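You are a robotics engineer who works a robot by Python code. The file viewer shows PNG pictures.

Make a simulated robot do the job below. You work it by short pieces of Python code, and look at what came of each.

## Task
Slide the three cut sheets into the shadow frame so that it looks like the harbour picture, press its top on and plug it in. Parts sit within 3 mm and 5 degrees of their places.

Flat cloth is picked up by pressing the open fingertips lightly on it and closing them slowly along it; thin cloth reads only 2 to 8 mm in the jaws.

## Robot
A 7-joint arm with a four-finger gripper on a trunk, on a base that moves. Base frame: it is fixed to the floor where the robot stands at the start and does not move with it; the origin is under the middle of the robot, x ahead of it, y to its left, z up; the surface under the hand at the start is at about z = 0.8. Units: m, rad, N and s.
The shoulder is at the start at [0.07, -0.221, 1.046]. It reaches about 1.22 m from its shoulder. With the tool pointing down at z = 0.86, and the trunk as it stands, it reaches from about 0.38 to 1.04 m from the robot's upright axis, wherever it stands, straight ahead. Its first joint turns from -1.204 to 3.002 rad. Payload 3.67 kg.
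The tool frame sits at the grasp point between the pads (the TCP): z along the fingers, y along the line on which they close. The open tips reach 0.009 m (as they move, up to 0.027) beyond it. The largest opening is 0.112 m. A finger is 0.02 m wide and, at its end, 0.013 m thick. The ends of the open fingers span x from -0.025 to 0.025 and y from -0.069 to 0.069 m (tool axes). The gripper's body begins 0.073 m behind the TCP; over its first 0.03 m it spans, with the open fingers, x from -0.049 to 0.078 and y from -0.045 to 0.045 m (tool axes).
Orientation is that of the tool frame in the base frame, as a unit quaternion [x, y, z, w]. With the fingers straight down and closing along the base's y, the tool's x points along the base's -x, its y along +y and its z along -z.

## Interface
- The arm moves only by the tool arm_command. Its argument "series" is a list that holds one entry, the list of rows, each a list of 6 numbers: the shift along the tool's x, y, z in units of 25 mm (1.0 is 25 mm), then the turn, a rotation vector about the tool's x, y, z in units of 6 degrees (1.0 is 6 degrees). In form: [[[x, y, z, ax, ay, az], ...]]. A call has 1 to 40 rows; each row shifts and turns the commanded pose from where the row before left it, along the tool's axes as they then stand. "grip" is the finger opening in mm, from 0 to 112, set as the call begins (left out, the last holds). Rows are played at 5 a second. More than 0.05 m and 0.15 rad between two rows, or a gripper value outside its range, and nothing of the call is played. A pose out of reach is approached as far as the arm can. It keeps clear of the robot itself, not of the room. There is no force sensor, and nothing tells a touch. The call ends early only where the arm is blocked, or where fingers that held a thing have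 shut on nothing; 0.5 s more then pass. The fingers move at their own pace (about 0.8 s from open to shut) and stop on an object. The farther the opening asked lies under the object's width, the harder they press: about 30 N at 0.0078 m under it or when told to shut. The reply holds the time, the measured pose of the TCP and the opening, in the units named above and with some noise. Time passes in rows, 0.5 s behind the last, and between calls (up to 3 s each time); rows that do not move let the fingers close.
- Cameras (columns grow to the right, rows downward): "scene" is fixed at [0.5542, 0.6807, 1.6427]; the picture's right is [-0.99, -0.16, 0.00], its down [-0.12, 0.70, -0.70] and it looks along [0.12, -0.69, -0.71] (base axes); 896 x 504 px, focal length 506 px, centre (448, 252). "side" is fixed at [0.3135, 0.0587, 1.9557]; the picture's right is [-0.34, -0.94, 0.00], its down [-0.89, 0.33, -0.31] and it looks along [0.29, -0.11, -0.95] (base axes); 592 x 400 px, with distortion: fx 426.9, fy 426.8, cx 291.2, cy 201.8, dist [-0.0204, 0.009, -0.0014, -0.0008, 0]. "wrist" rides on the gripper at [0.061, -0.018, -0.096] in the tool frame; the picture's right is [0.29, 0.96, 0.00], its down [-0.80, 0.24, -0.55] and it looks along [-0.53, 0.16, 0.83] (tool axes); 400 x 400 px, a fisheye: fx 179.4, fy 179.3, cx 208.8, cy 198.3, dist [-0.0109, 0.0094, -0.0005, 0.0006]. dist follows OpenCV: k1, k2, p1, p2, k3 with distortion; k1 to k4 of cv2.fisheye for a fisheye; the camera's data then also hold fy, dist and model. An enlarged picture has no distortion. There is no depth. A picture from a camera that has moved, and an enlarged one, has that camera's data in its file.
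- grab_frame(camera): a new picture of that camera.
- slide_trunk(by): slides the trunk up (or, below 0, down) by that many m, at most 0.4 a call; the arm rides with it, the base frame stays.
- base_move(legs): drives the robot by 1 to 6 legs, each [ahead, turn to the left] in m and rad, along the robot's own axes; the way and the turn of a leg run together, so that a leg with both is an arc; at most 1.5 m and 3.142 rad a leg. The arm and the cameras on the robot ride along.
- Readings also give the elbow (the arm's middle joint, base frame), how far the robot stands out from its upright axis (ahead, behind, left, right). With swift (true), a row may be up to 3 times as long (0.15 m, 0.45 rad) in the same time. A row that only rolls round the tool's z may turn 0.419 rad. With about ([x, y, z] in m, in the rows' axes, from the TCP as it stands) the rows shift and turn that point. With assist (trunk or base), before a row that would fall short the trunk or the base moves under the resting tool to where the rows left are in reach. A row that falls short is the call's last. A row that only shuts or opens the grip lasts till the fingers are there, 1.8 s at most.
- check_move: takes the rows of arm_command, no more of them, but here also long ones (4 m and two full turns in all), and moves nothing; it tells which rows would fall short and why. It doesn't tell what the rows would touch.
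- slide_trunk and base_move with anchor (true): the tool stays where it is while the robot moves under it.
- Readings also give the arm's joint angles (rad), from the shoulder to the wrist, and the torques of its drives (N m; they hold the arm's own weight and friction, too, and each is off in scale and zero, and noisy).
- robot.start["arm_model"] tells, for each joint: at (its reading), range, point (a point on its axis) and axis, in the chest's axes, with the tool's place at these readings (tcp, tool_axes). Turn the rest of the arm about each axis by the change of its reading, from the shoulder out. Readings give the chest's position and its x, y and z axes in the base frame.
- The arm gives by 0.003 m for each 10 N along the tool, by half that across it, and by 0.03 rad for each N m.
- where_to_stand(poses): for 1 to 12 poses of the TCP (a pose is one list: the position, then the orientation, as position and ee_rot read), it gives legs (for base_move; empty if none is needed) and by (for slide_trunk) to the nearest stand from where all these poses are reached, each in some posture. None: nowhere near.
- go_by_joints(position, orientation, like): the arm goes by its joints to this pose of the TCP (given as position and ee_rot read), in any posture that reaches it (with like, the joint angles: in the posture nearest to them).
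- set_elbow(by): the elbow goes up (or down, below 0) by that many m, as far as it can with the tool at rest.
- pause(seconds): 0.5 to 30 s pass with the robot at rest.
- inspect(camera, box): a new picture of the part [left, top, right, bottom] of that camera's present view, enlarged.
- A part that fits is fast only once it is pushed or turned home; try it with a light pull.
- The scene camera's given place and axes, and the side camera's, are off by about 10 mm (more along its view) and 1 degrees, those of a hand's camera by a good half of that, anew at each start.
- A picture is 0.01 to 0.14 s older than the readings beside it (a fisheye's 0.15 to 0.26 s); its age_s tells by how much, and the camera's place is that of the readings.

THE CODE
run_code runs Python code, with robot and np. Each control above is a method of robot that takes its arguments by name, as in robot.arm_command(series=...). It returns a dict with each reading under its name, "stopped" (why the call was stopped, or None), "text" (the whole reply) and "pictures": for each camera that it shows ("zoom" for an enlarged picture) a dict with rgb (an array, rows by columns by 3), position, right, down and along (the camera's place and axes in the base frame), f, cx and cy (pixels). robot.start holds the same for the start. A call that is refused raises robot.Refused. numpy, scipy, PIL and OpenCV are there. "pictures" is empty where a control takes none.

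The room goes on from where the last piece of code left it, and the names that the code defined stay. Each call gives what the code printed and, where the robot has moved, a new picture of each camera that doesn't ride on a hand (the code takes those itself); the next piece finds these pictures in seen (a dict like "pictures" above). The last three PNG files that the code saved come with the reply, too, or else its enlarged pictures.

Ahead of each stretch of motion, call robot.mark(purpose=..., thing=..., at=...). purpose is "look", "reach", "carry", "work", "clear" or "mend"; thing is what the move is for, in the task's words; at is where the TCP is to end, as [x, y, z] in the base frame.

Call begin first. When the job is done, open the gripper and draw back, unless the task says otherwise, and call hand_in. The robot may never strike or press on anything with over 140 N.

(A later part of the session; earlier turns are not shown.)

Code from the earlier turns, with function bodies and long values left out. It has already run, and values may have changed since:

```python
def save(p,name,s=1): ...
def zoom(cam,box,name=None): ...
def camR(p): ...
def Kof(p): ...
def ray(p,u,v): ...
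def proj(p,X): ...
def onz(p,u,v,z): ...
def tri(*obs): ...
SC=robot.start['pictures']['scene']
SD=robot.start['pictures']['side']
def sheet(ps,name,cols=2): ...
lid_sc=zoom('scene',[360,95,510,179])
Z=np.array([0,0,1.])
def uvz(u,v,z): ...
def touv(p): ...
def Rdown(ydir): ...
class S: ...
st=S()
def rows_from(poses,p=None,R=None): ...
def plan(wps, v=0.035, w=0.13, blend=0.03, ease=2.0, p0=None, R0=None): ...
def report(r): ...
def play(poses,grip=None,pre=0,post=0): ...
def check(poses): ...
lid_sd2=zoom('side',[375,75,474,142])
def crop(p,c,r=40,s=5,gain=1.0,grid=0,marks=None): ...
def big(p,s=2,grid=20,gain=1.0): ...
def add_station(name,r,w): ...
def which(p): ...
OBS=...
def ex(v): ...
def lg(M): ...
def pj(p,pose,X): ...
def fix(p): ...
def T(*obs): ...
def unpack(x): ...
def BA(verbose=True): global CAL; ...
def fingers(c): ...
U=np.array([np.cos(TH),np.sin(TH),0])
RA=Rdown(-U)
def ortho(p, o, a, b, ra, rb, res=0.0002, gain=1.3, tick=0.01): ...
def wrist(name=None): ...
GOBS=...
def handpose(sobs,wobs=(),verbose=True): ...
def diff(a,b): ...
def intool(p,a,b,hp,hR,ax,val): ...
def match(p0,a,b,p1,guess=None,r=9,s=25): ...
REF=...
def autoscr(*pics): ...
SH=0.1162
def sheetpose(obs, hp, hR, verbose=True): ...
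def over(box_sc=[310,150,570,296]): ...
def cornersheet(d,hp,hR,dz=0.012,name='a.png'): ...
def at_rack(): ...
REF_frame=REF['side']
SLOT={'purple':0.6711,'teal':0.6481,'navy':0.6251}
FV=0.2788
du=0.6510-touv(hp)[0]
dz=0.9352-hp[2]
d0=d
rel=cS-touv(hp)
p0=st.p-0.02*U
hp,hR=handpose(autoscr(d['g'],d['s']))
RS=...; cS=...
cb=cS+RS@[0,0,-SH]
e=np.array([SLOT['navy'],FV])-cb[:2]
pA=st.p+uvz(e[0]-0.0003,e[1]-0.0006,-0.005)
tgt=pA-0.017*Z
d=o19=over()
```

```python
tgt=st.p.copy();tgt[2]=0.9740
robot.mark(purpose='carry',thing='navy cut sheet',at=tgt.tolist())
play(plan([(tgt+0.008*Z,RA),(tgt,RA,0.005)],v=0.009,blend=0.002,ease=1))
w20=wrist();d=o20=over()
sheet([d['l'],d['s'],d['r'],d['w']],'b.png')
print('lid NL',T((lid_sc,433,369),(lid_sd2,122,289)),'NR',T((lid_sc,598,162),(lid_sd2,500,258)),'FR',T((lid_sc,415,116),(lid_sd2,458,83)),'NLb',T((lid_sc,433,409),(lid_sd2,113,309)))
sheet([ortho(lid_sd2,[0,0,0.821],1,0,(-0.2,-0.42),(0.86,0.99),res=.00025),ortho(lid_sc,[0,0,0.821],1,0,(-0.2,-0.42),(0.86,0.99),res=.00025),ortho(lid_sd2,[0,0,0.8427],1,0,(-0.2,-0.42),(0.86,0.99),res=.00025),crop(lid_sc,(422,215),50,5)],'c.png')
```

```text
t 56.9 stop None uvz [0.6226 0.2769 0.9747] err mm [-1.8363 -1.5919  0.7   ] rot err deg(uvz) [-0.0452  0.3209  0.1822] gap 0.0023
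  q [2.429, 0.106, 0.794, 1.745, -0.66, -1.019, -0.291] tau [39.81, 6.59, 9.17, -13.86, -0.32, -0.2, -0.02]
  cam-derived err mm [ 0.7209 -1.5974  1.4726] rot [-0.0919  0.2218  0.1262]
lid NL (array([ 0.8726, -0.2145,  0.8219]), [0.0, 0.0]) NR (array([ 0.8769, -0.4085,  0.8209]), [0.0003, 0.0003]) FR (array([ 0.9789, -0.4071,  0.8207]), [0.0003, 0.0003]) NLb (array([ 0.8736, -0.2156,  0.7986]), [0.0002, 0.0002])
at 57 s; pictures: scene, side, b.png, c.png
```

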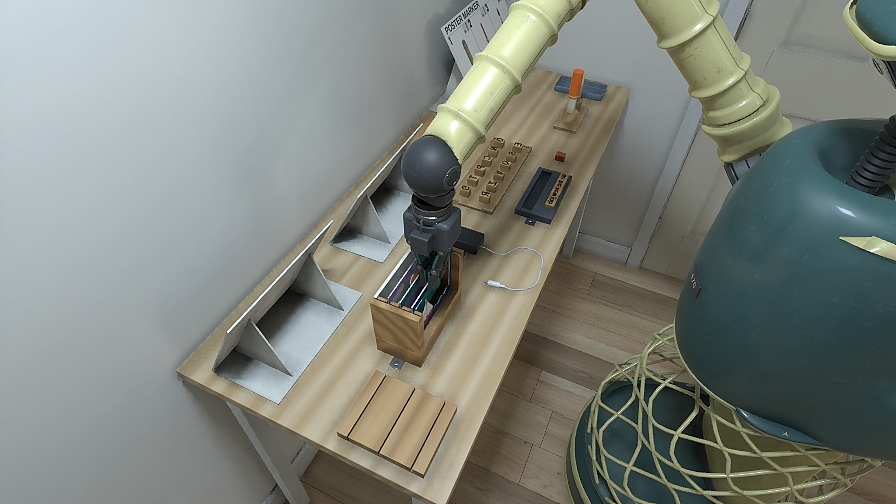

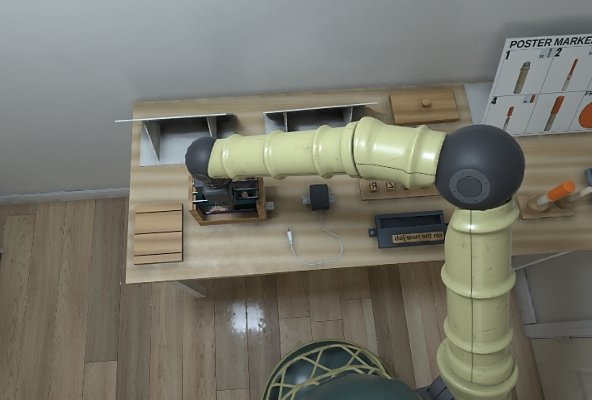

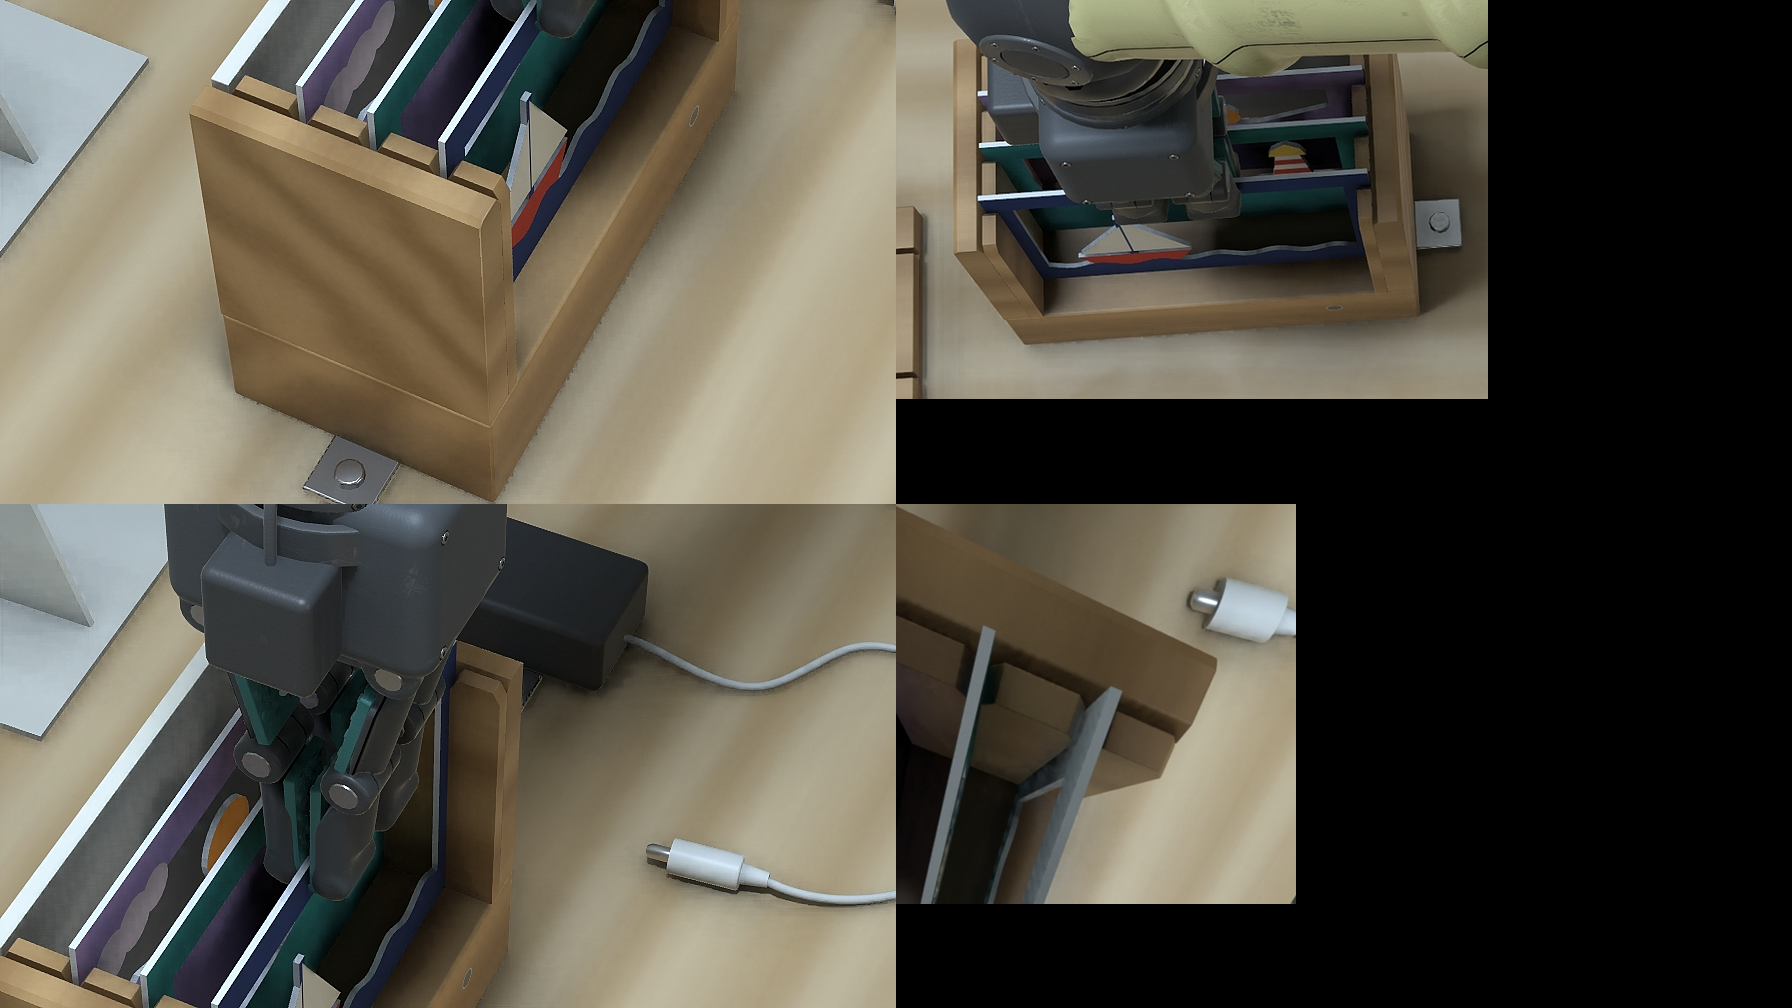

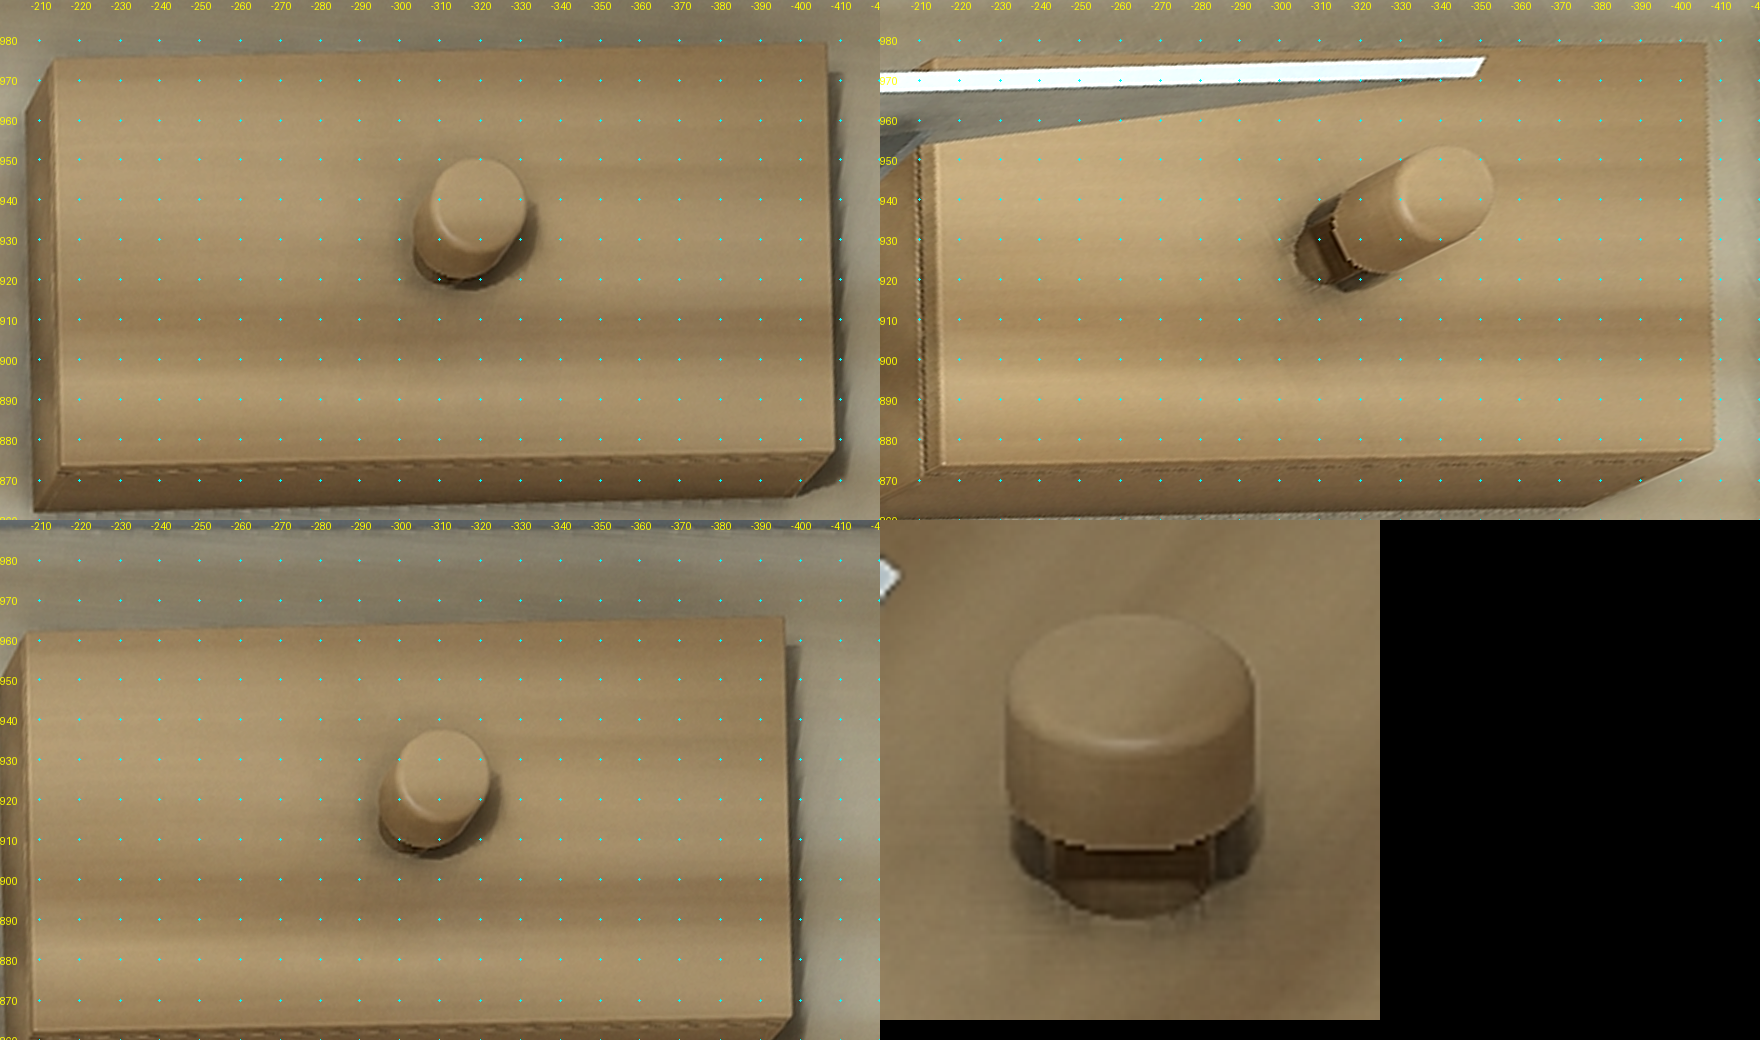

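```python
print('top L',T((d['l'],442,141),(d['s'],82,199)))
print('poster TL',T((SC,441,27),(SD,506,39)),'BL',T((SC,484,124),(SD,476,139)),'b2 TR',T((SC,422,124),(SD,377,103)),'wall',touv(onz(fix(SD),125,196,0)),touv(onz(fix(SD),134,101,0.8)))
RL=ex(np.radians(1.15)*Z)@RA
knob=uvz(0.926,-0.311,0.8427)
mid=uvz(0.72,0.02,1.055)
p0=st.p.copy();p0[2]=1.04
ps1=plan([(p0,RA,0.02),(mid,RA)],blend=0.03,ease=1.5)
ps2=plan([(uvz(0.86,-0.26,1.04),RL),(knob+0.11*Z,RL),(knob+0.005*Z,RL)],p0=mid,R0=RA)
check(ps1+ps2)
robot.mark(purpose='clear',thing='navy cut sheet',at=p0.tolist())
play([],grip=13,post=1)
play(ps1[:3])
robot.mark(purpose='reach',thing="the frame's top",at=(knob+0.005*Z).tolist())
play(ps1[3:],grip=48)
w21=wrist();save(w21,'a.png',2)
print(proj(fix(w21),uvz(0.654,0.186,0.82)))
```

```text
top L (array([0.6242, 0.3587, 0.9598]), [0.0002, 0.0002])
poster TL (array([ 0.9614, -0.4524,  1.0681]), [0.0009, 0.0009]) BL (array([ 0.8159, -0.4551,  0.8035]), [0.0025, 0.0025]) b2 TR (array([ 0.8541, -0.1256,  0.978 ]), [0.0005, 0.0005]) wall [1.0093 0.8892 0.    ] [1.0201 0.5719 0.8   ]
31 every row is in reach
t 57.5 stop None uvz [0.6244 0.2759 0.9725] err mm [-0.1041 -2.5508 -1.5   ] rot err deg(uvz) [-0.1141  0.2294  0.1822] gap 0.0128
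  q [2.428, 0.106, 0.794, 1.747, -0.661, -1.018, -0.291] tau [42.04, 8.17, 10.04, -14.86, -0.14, -0.15, -0.06]
t 58.6 stop None uvz [0.6232 0.2764 1.0177] err mm [-1.5264 -1.4078 -0.7709] rot err deg(uvz) [0.     0.     0.2514] gap 0.0128
  q [2.47, 0.12, 0.817, 1.717, -0.627, -1.086, -0.316] tau [41.55, 8.44, 9.98, -15.78, -0.28, -0.08, 0.05]
t 61.2 stop None uvz [0.7199 0.0188 1.055 ] err mm [-0.1066 -1.1762  0.    ] rot err deg(uvz) [0.     0.     0.2514] gap 0.0479
  q [2.588, 0.527, 0.627, 1.829, -0.775, -1.208, -0.572] tau [38.64, -10.93, 11.84, -14.9, -0.4, -0.08, 0.1]
  cam-derived err mm [ 0.9333 -0.5548  0.521 ] rot [-0.139   0.2155  0.102 ]
[[217.8152 205.9446]]
at 61 s; pictures: scene, side, a.png
```

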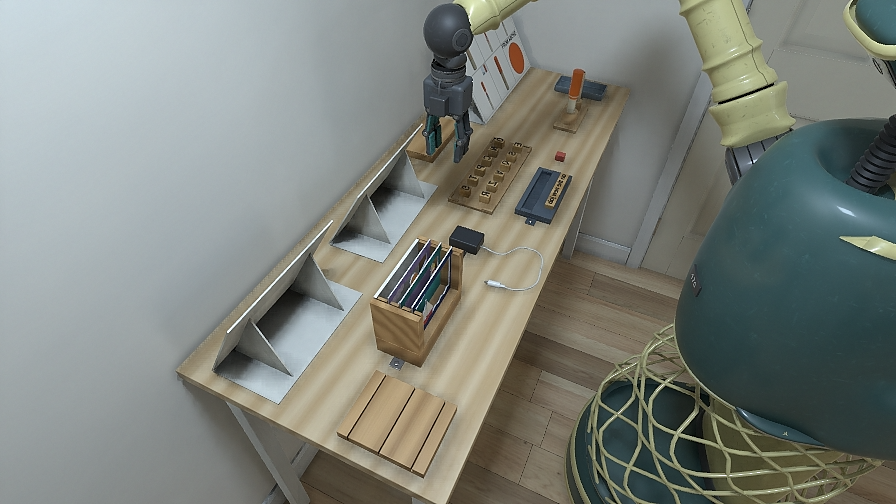

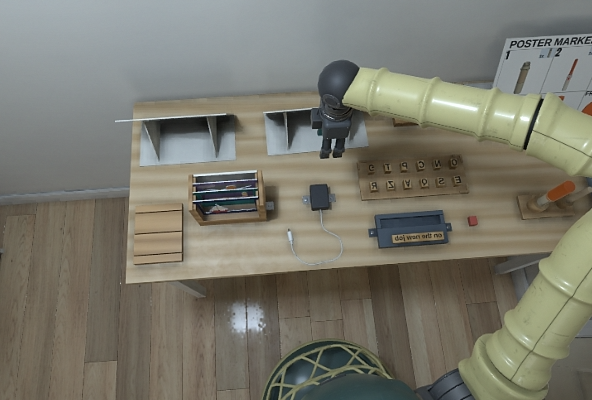

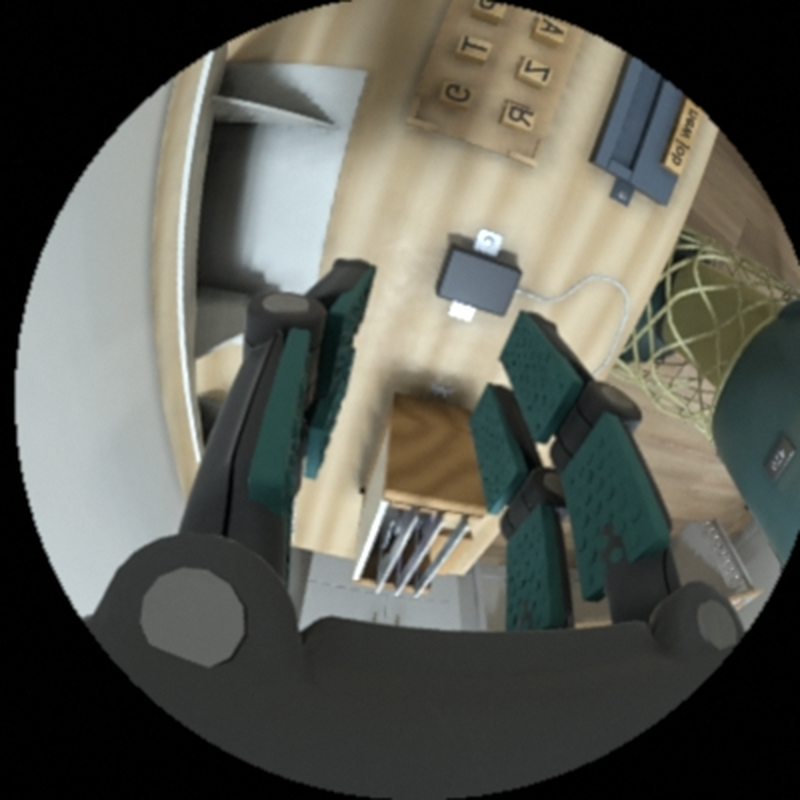

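```python
w21a=zoom('wrist',[185,180,250,245]);w21b=zoom('wrist',[165,220,215,270]);w21c=zoom('wrist',[170,235,245,310]);w21d=zoom('wrist',[210,105,320,215])
sheet([big(w21a,gain=1.4),big(w21b,gain=1.4),big(w21c),big(w21d)],'a.png')
f21_sd=zoom('side',[182,164,281,231]);f21_sc=zoom('scene',[350,228,500,312]);f21_sc2=zoom('scene',[340,290,490,374]);g21_sc=zoom('scene',[375,70,525,154]);g21_sd=zoom('side',[285,98,384,165])
sheet([f21_sd,f21_sc,g21_sd,f21_sc2,w21,g21_sc],'b.png')
r21=st.r
```

```text
at 61 s; pictures: a.png, b.png
```

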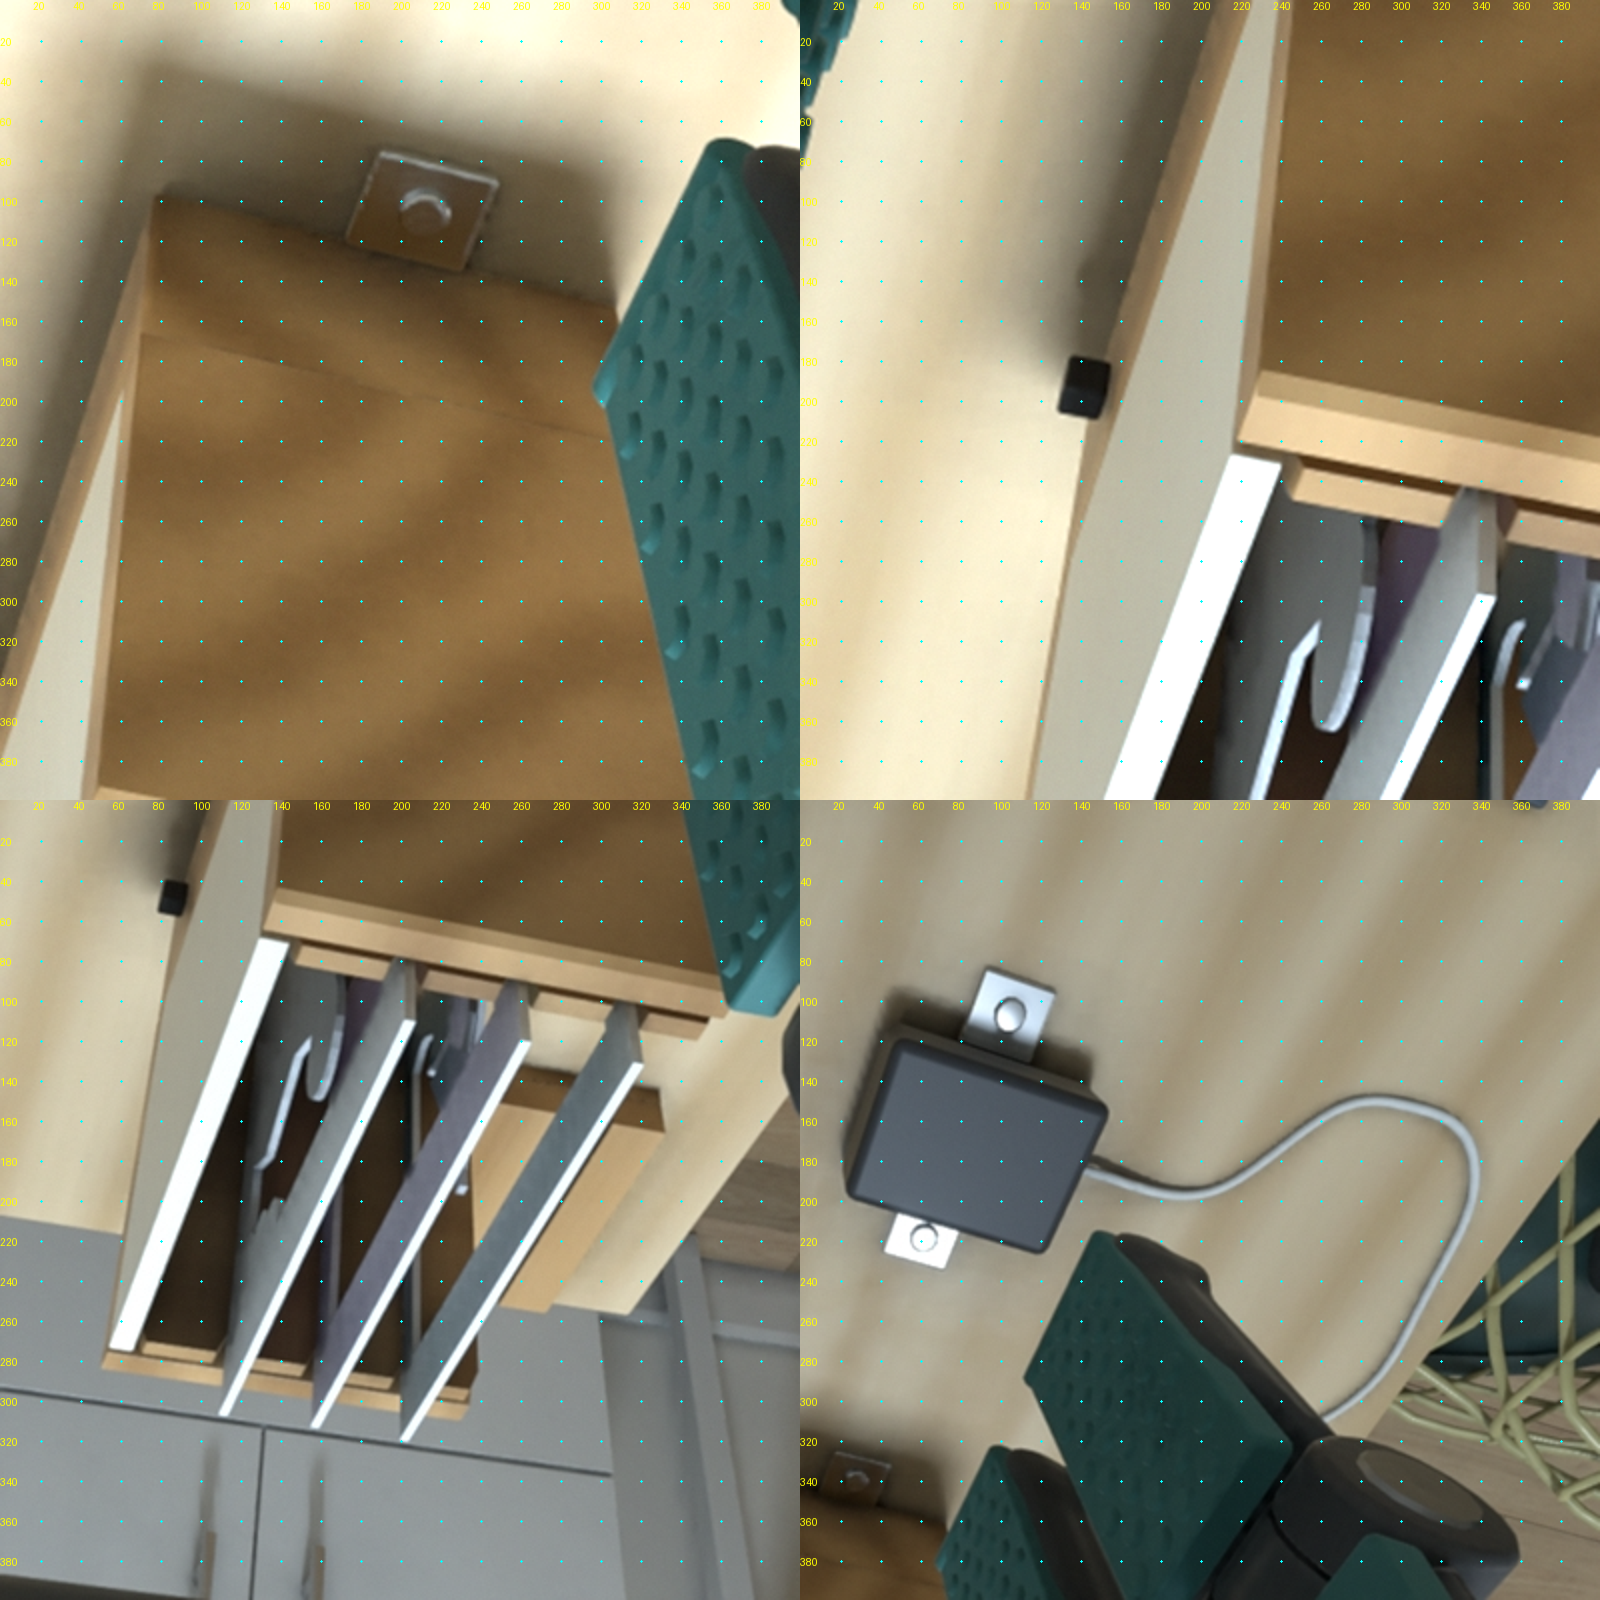

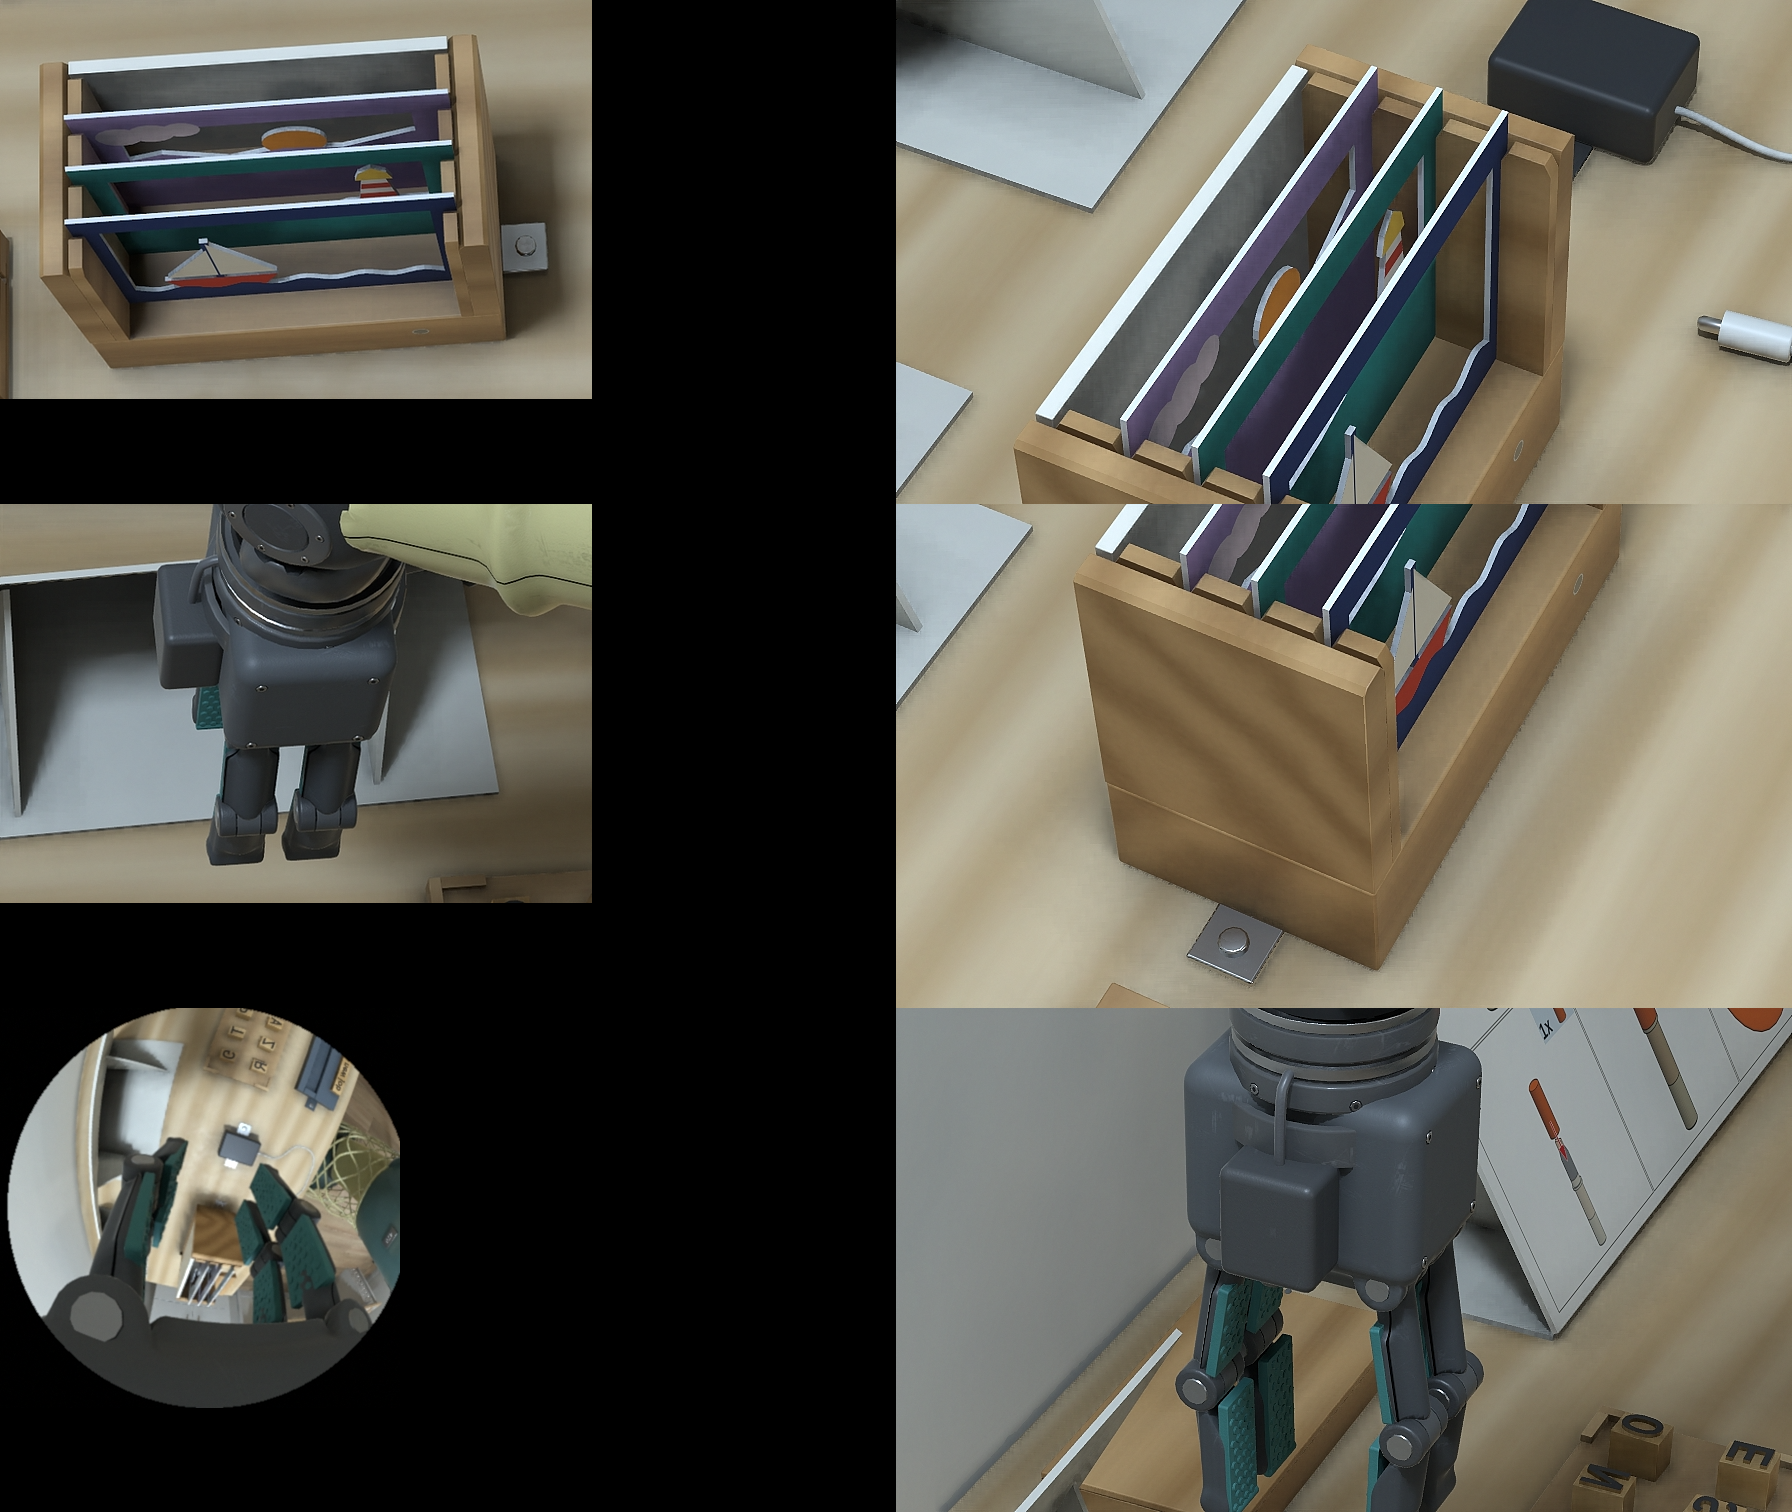

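```python
add_station('s21',r21,w21)
OBS['PR'].append((w21b,227,228.5));OBS['PL'].append((w21c,60,274));OBS['PR'].append((w21c,136.5,69.5))
OBS['nvL']=[(f21_sd,65,222),(f21_sc2,430,104),(w21c,201.5,320)];OBS['nvR']=[(f21_sd,454,195),(f21_sc,608.5,111),(w21c,318.5,131)]
OBS['brR']=[(f21_sd,526,244),(w21a,212,106)]
GOBS+=[(g21_sd,'s21',-1,1,1,262,184.5),(g21_sd,'s21',1,1,1,373,177),(g21_sd,'s21',-1,1,0,250,241.5),(g21_sd,'s21',1,1,0,358,235),(g21_sc,'s21',-1,1,1,533,128.5),(g21_sc,'s21',1,1,1,582,75),(g21_sc,'s21',-1,1,0,528,253),(g21_sc,'s21',1,1,0,576.5,198)]
BA(False)
for n in('PL','PR','knob','lidNL','FRb','FLb','nvL','nvR'):print(n,touv(CAL['pts'][n]))
tgt=uvz(0.9255,-0.311,0.853)
robot.mark(purpose='reach',thing="the frame's top",at=tgt.tolist())
play(plan([(uvz(0.85,-0.25,1.04),RL),(tgt+0.09*Z,RL),(tgt+0.03*Z,RL,0.03),(tgt,RL,0.016)],blend=0.05))
w22=wrist();save(w22,'a.png',2)
g22_sc=zoom('scene',[360,70,510,154]);g22_sd=zoom('side',[378,62,477,129]);sheet([g22_sc,g22_sd],'b.png')
```

```text
cost 39.04904320339946 
cams [[ 0.0092 -0.0001 -0.0042  0.012   0.0137 -0.0038]
 [-0.0049  0.0062 -0.0032 -0.0061 -0.0023 -0.0029]
 [-0.0072 -0.0014  0.0112  0.0028 -0.0052  0.0045]] 
sd [[0.0013 0.0008 0.0012 0.0011 0.0014 0.001 ]
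 [0.0013 0.0013 0.0011 0.0012 0.0014 0.0011]
 [0.0003 0.0003 0.0004 0.0018 0.0015 0.0013]] 
scr [ 0.019   0.0408 -0.0872 -0.1293] [ 0.0567  0.0252  0.0049  0.0266  0.0692 -0.0403] 
st [[ 0.     -0.0005  0.0001 -0.0001 -0.0021  0.0003]
 [-0.0003  0.0003 -0.0003 -0.0022  0.0022 -0.0031]
 [-0.0002 -0.0003  0.0003  0.     -0.0012  0.0008]
 [-0.0008 -0.0003 -0.0003  0.0023 -0.0017  0.0018]] 
sd PL [0.0004 0.0004 0.0005]
PL [0.6978 0.3593 0.9476]
PR [0.6981 0.1986 0.9475]
knob [ 0.9267 -0.3104  0.8432]
lidNL [ 0.8734 -0.215   0.8214]
FRb [0.6063 0.1864 0.7993]
FLb [0.6069 0.3712 0.8   ]
nvL [0.6247 0.3583 0.9597]
nvR [0.6249 0.1985 0.9595]
t 65.9 stop None uvz [ 0.9252 -0.3126  0.8534] err mm [-0.3124 -1.5718  0.4   ] rot err deg(uvz) [ 0.0922 -0.068   0.1778] gap 0.0479
  q [2.29, 0.853, 0.428, 1.424, -0.993, -1.147, -1.134] tau [42.54, -22.29, 14.68, -11.89, -0.29, -0.01, 0.06]
  cam-derived err mm [0.6307 0.0431 1.085 ] rot [-0.0147  0.0013  0.0623]
at 66 s; pictures: scene, side, a.png, b.png
```

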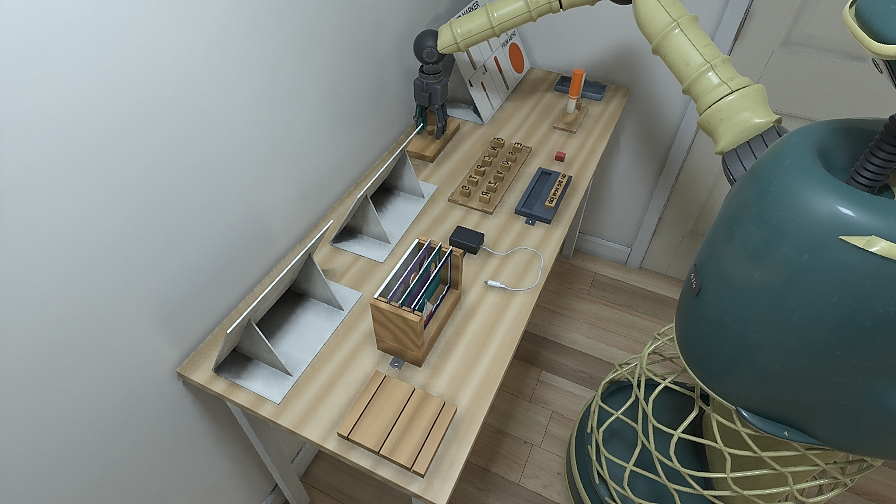

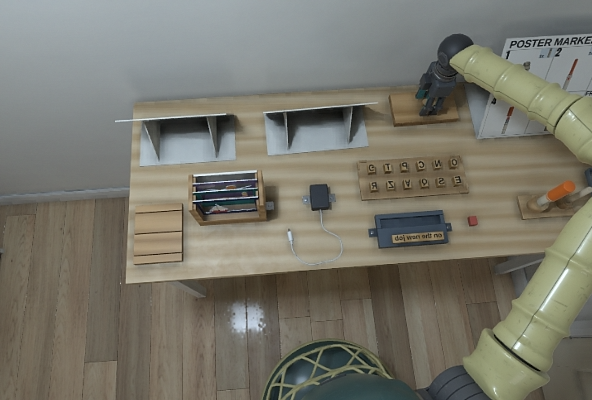

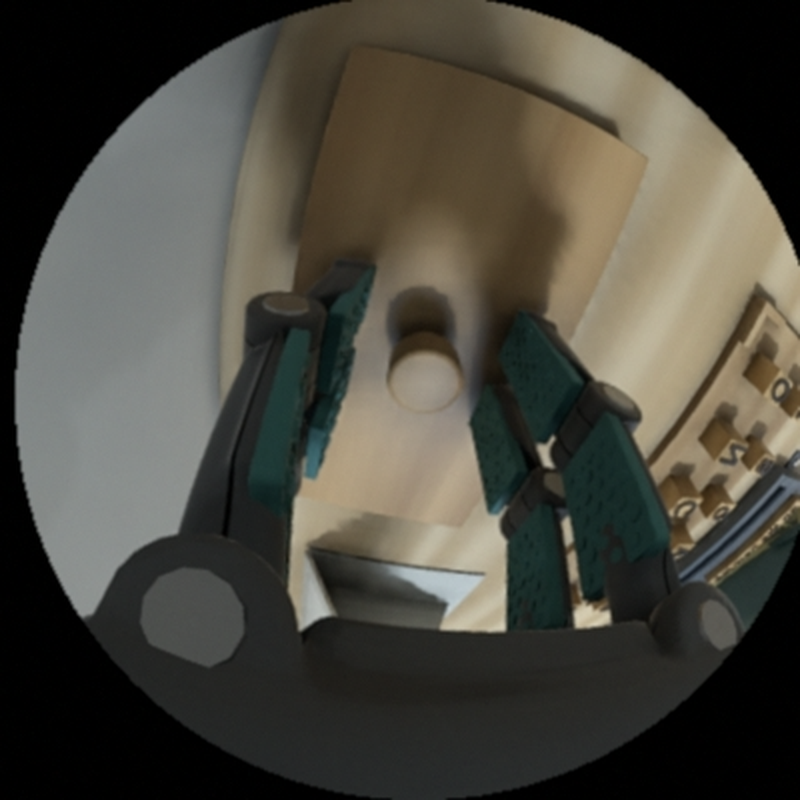

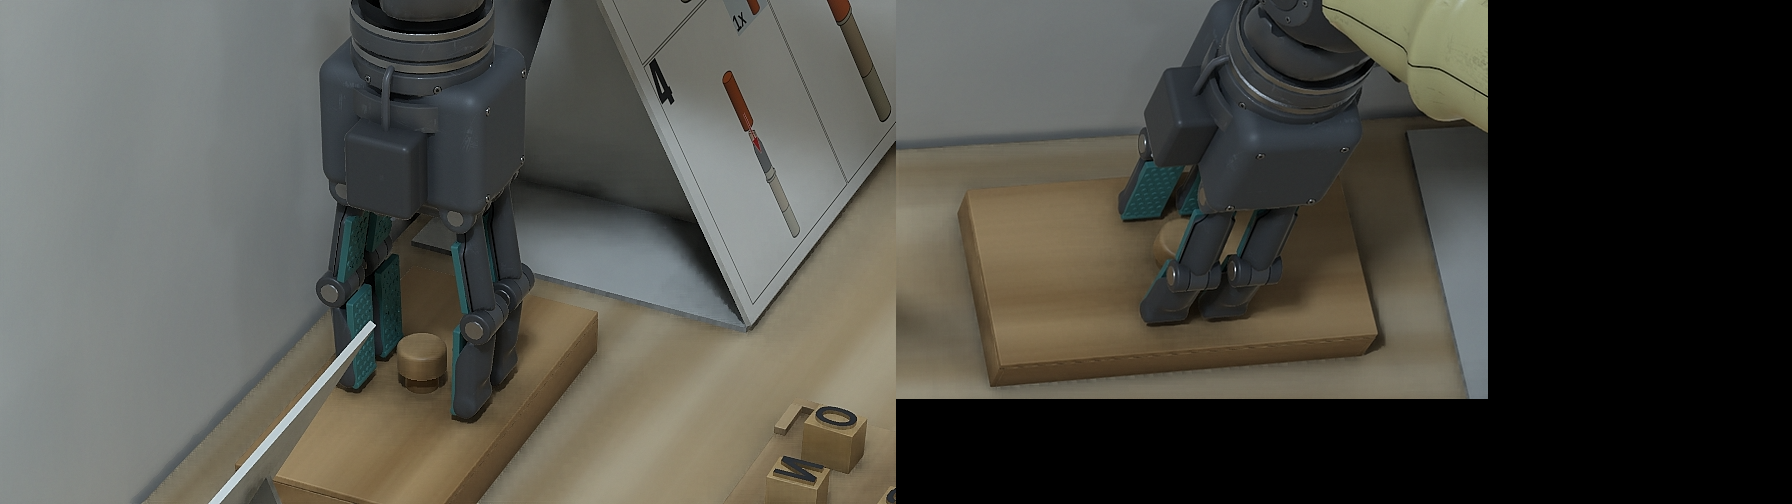

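```python
def toolcam(p):
    q=dict(p);q['position']=CAL['mount'][0];q['right'],q['down'],q['along']=CAL['mount'][1].T;return q
def lidpics(): return [zoom('wrist',[160,8,196,44]),zoom('wrist',[304,62,340,98]),zoom('wrist',[212,243,252,283]),zoom('wrist',[182,155,242,215])]
L22=lidpics();sheet([big(p,gain=1.3) for p in L22],'a.png')
hp,hR=handpose([(g22_sc,-1,1,489,109.5),(g22_sc,1,1,524,73.5),(g22_sc,-1,0,487.5,199.5),(g22_sc,1,0,522,161.5),(g22_sd,-1,1,364.5,156.5),(g22_sd,1,1,449.5,150),(g22_sd,-1,0,334,208),(g22_sd,1,0,416,201.5)])
```

```text
hand [ 0.9256 -0.313   0.8525] off mm [ 0.1102 -2.0099 -0.4997] deg [ 0.1157 -0.0578  0.1185] res [-0.8  2.6 -0.4 -0.4  0.8 -1.5  0.8 -2.6  0.7  0.2 -1.3 -0.3  0.2  0.4 -1.5  0.2]
at 66 s; pictures: a.png
```

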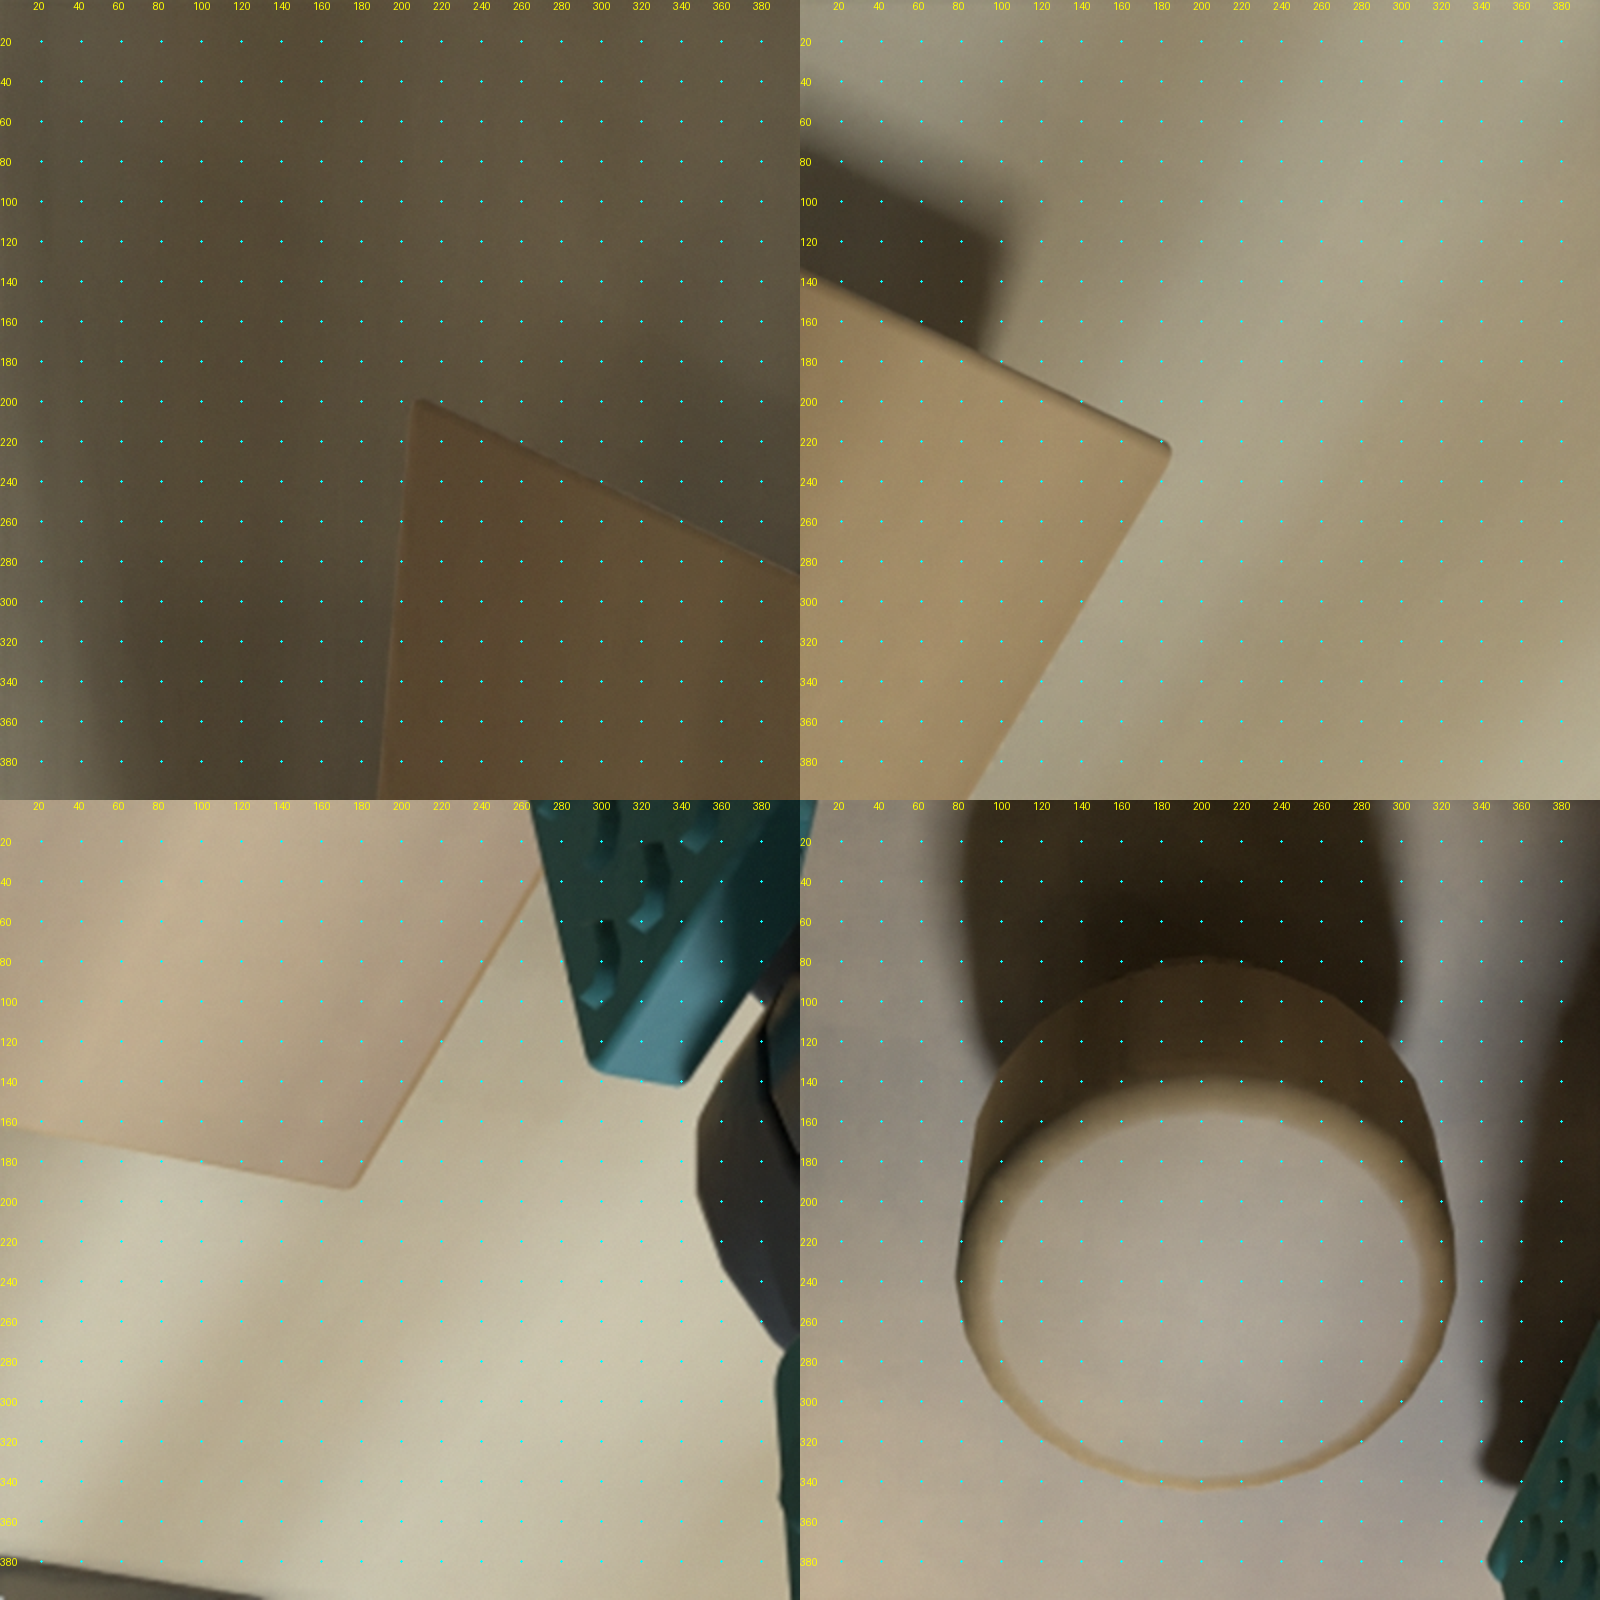

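```python
def ontool(p,a,b,z):
    o,d=ray(toolcam(p),a,b);return o+d*(z-o[2])/d[2]
for z in(0.030,0.032,0.034):
    FR,NR,NL=ontool(L22[0],206,196,z),ontool(L22[1],188,222,z),ontool(L22[2],177,195,z)
    print(z,np.linalg.norm(FR-NR),np.linalg.norm(NR-NL),(FR+NL)/2,np.degrees(np.arctan2(*(NR-NL)[[1,0]])),np.degrees(np.arctan2(*(NR-FR)[[1,0]]))-90,ontool(L22[3],203,249,z-.0218))
```

```text
0.03 0.10124486292549009 0.19183455308391897 [-0.0015 -0.0008  0.03  ] -0.059215452378293655 -0.04470580724272111 [-0.0017 -0.0007  0.0082]
0.032 0.10300807567088438 0.19517541521984294 [-0.0025 -0.0005  0.032 ] -0.05921545237829347 -0.04470580724273532 [-0.0029 -0.0003  0.0102]
0.034 0.10477128841627865 0.19851627735576688 [-0.0034 -0.0002  0.034 ] -0.0592154523782933 -0.04470580724272111 [-0.0041  0.0001  0.0122]
at 66 s; pictures: none, as the robot has not moved
```

```python
tgt=st.p+uvz(0.0005,0.0018,-0.0025)
robot.mark(purpose='reach',thing="the frame's top",at=tgt.tolist())
play([(tgt,RL)],grip=0,post=3)
above=uvz(0.6535,0.2788,1.025)
robot.mark(purpose='carry',thing="the frame's top",at=above.tolist())
play(plan([(st.p+0.04*Z,RL)],v=0.012,ease=2))
w23=wrist();L23=lidpics();sheet(L23+[w23],'a.png',3)
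g23_sc=zoom('scene',[360,70,510,154]);g23_sd=zoom('side',[378,62,477,129]);sheet([g23_sc,g23_sd],'b.png')
```

```text
t 66.7 stop None uvz [ 0.9247 -0.3105  0.8516] err mm [-1.2962 -1.3258  1.1   ] rot err deg(uvz) [0.1602 0.0242 0.1778] gap 0.0211
  q [2.285, 0.85, 0.429, 1.422, -0.99, -1.143, -1.134] tau [42.87, -22.39, 13.65, -12.26, -0.27, -0.18, -0.06]
t 68.3 stop None uvz [ 0.9269 -0.3097  0.8913] err mm [ 0.8592 -0.4985  0.8   ] rot err deg(uvz) [0.1602 0.0242 0.1778] gap 0.0211
  q [2.334, 0.848, 0.433, 1.415, -0.977, -1.199, -1.141] tau [43.04, -24.19, 15.33, -12.0, -0.28, -0.07, -0.08]
  cam-derived err mm [ 0.4566 -0.2319  1.6983] rot [ 0.099  -0.0175  0.0154]
at 68 s; pictures: scene, side, a.png, b.png
```

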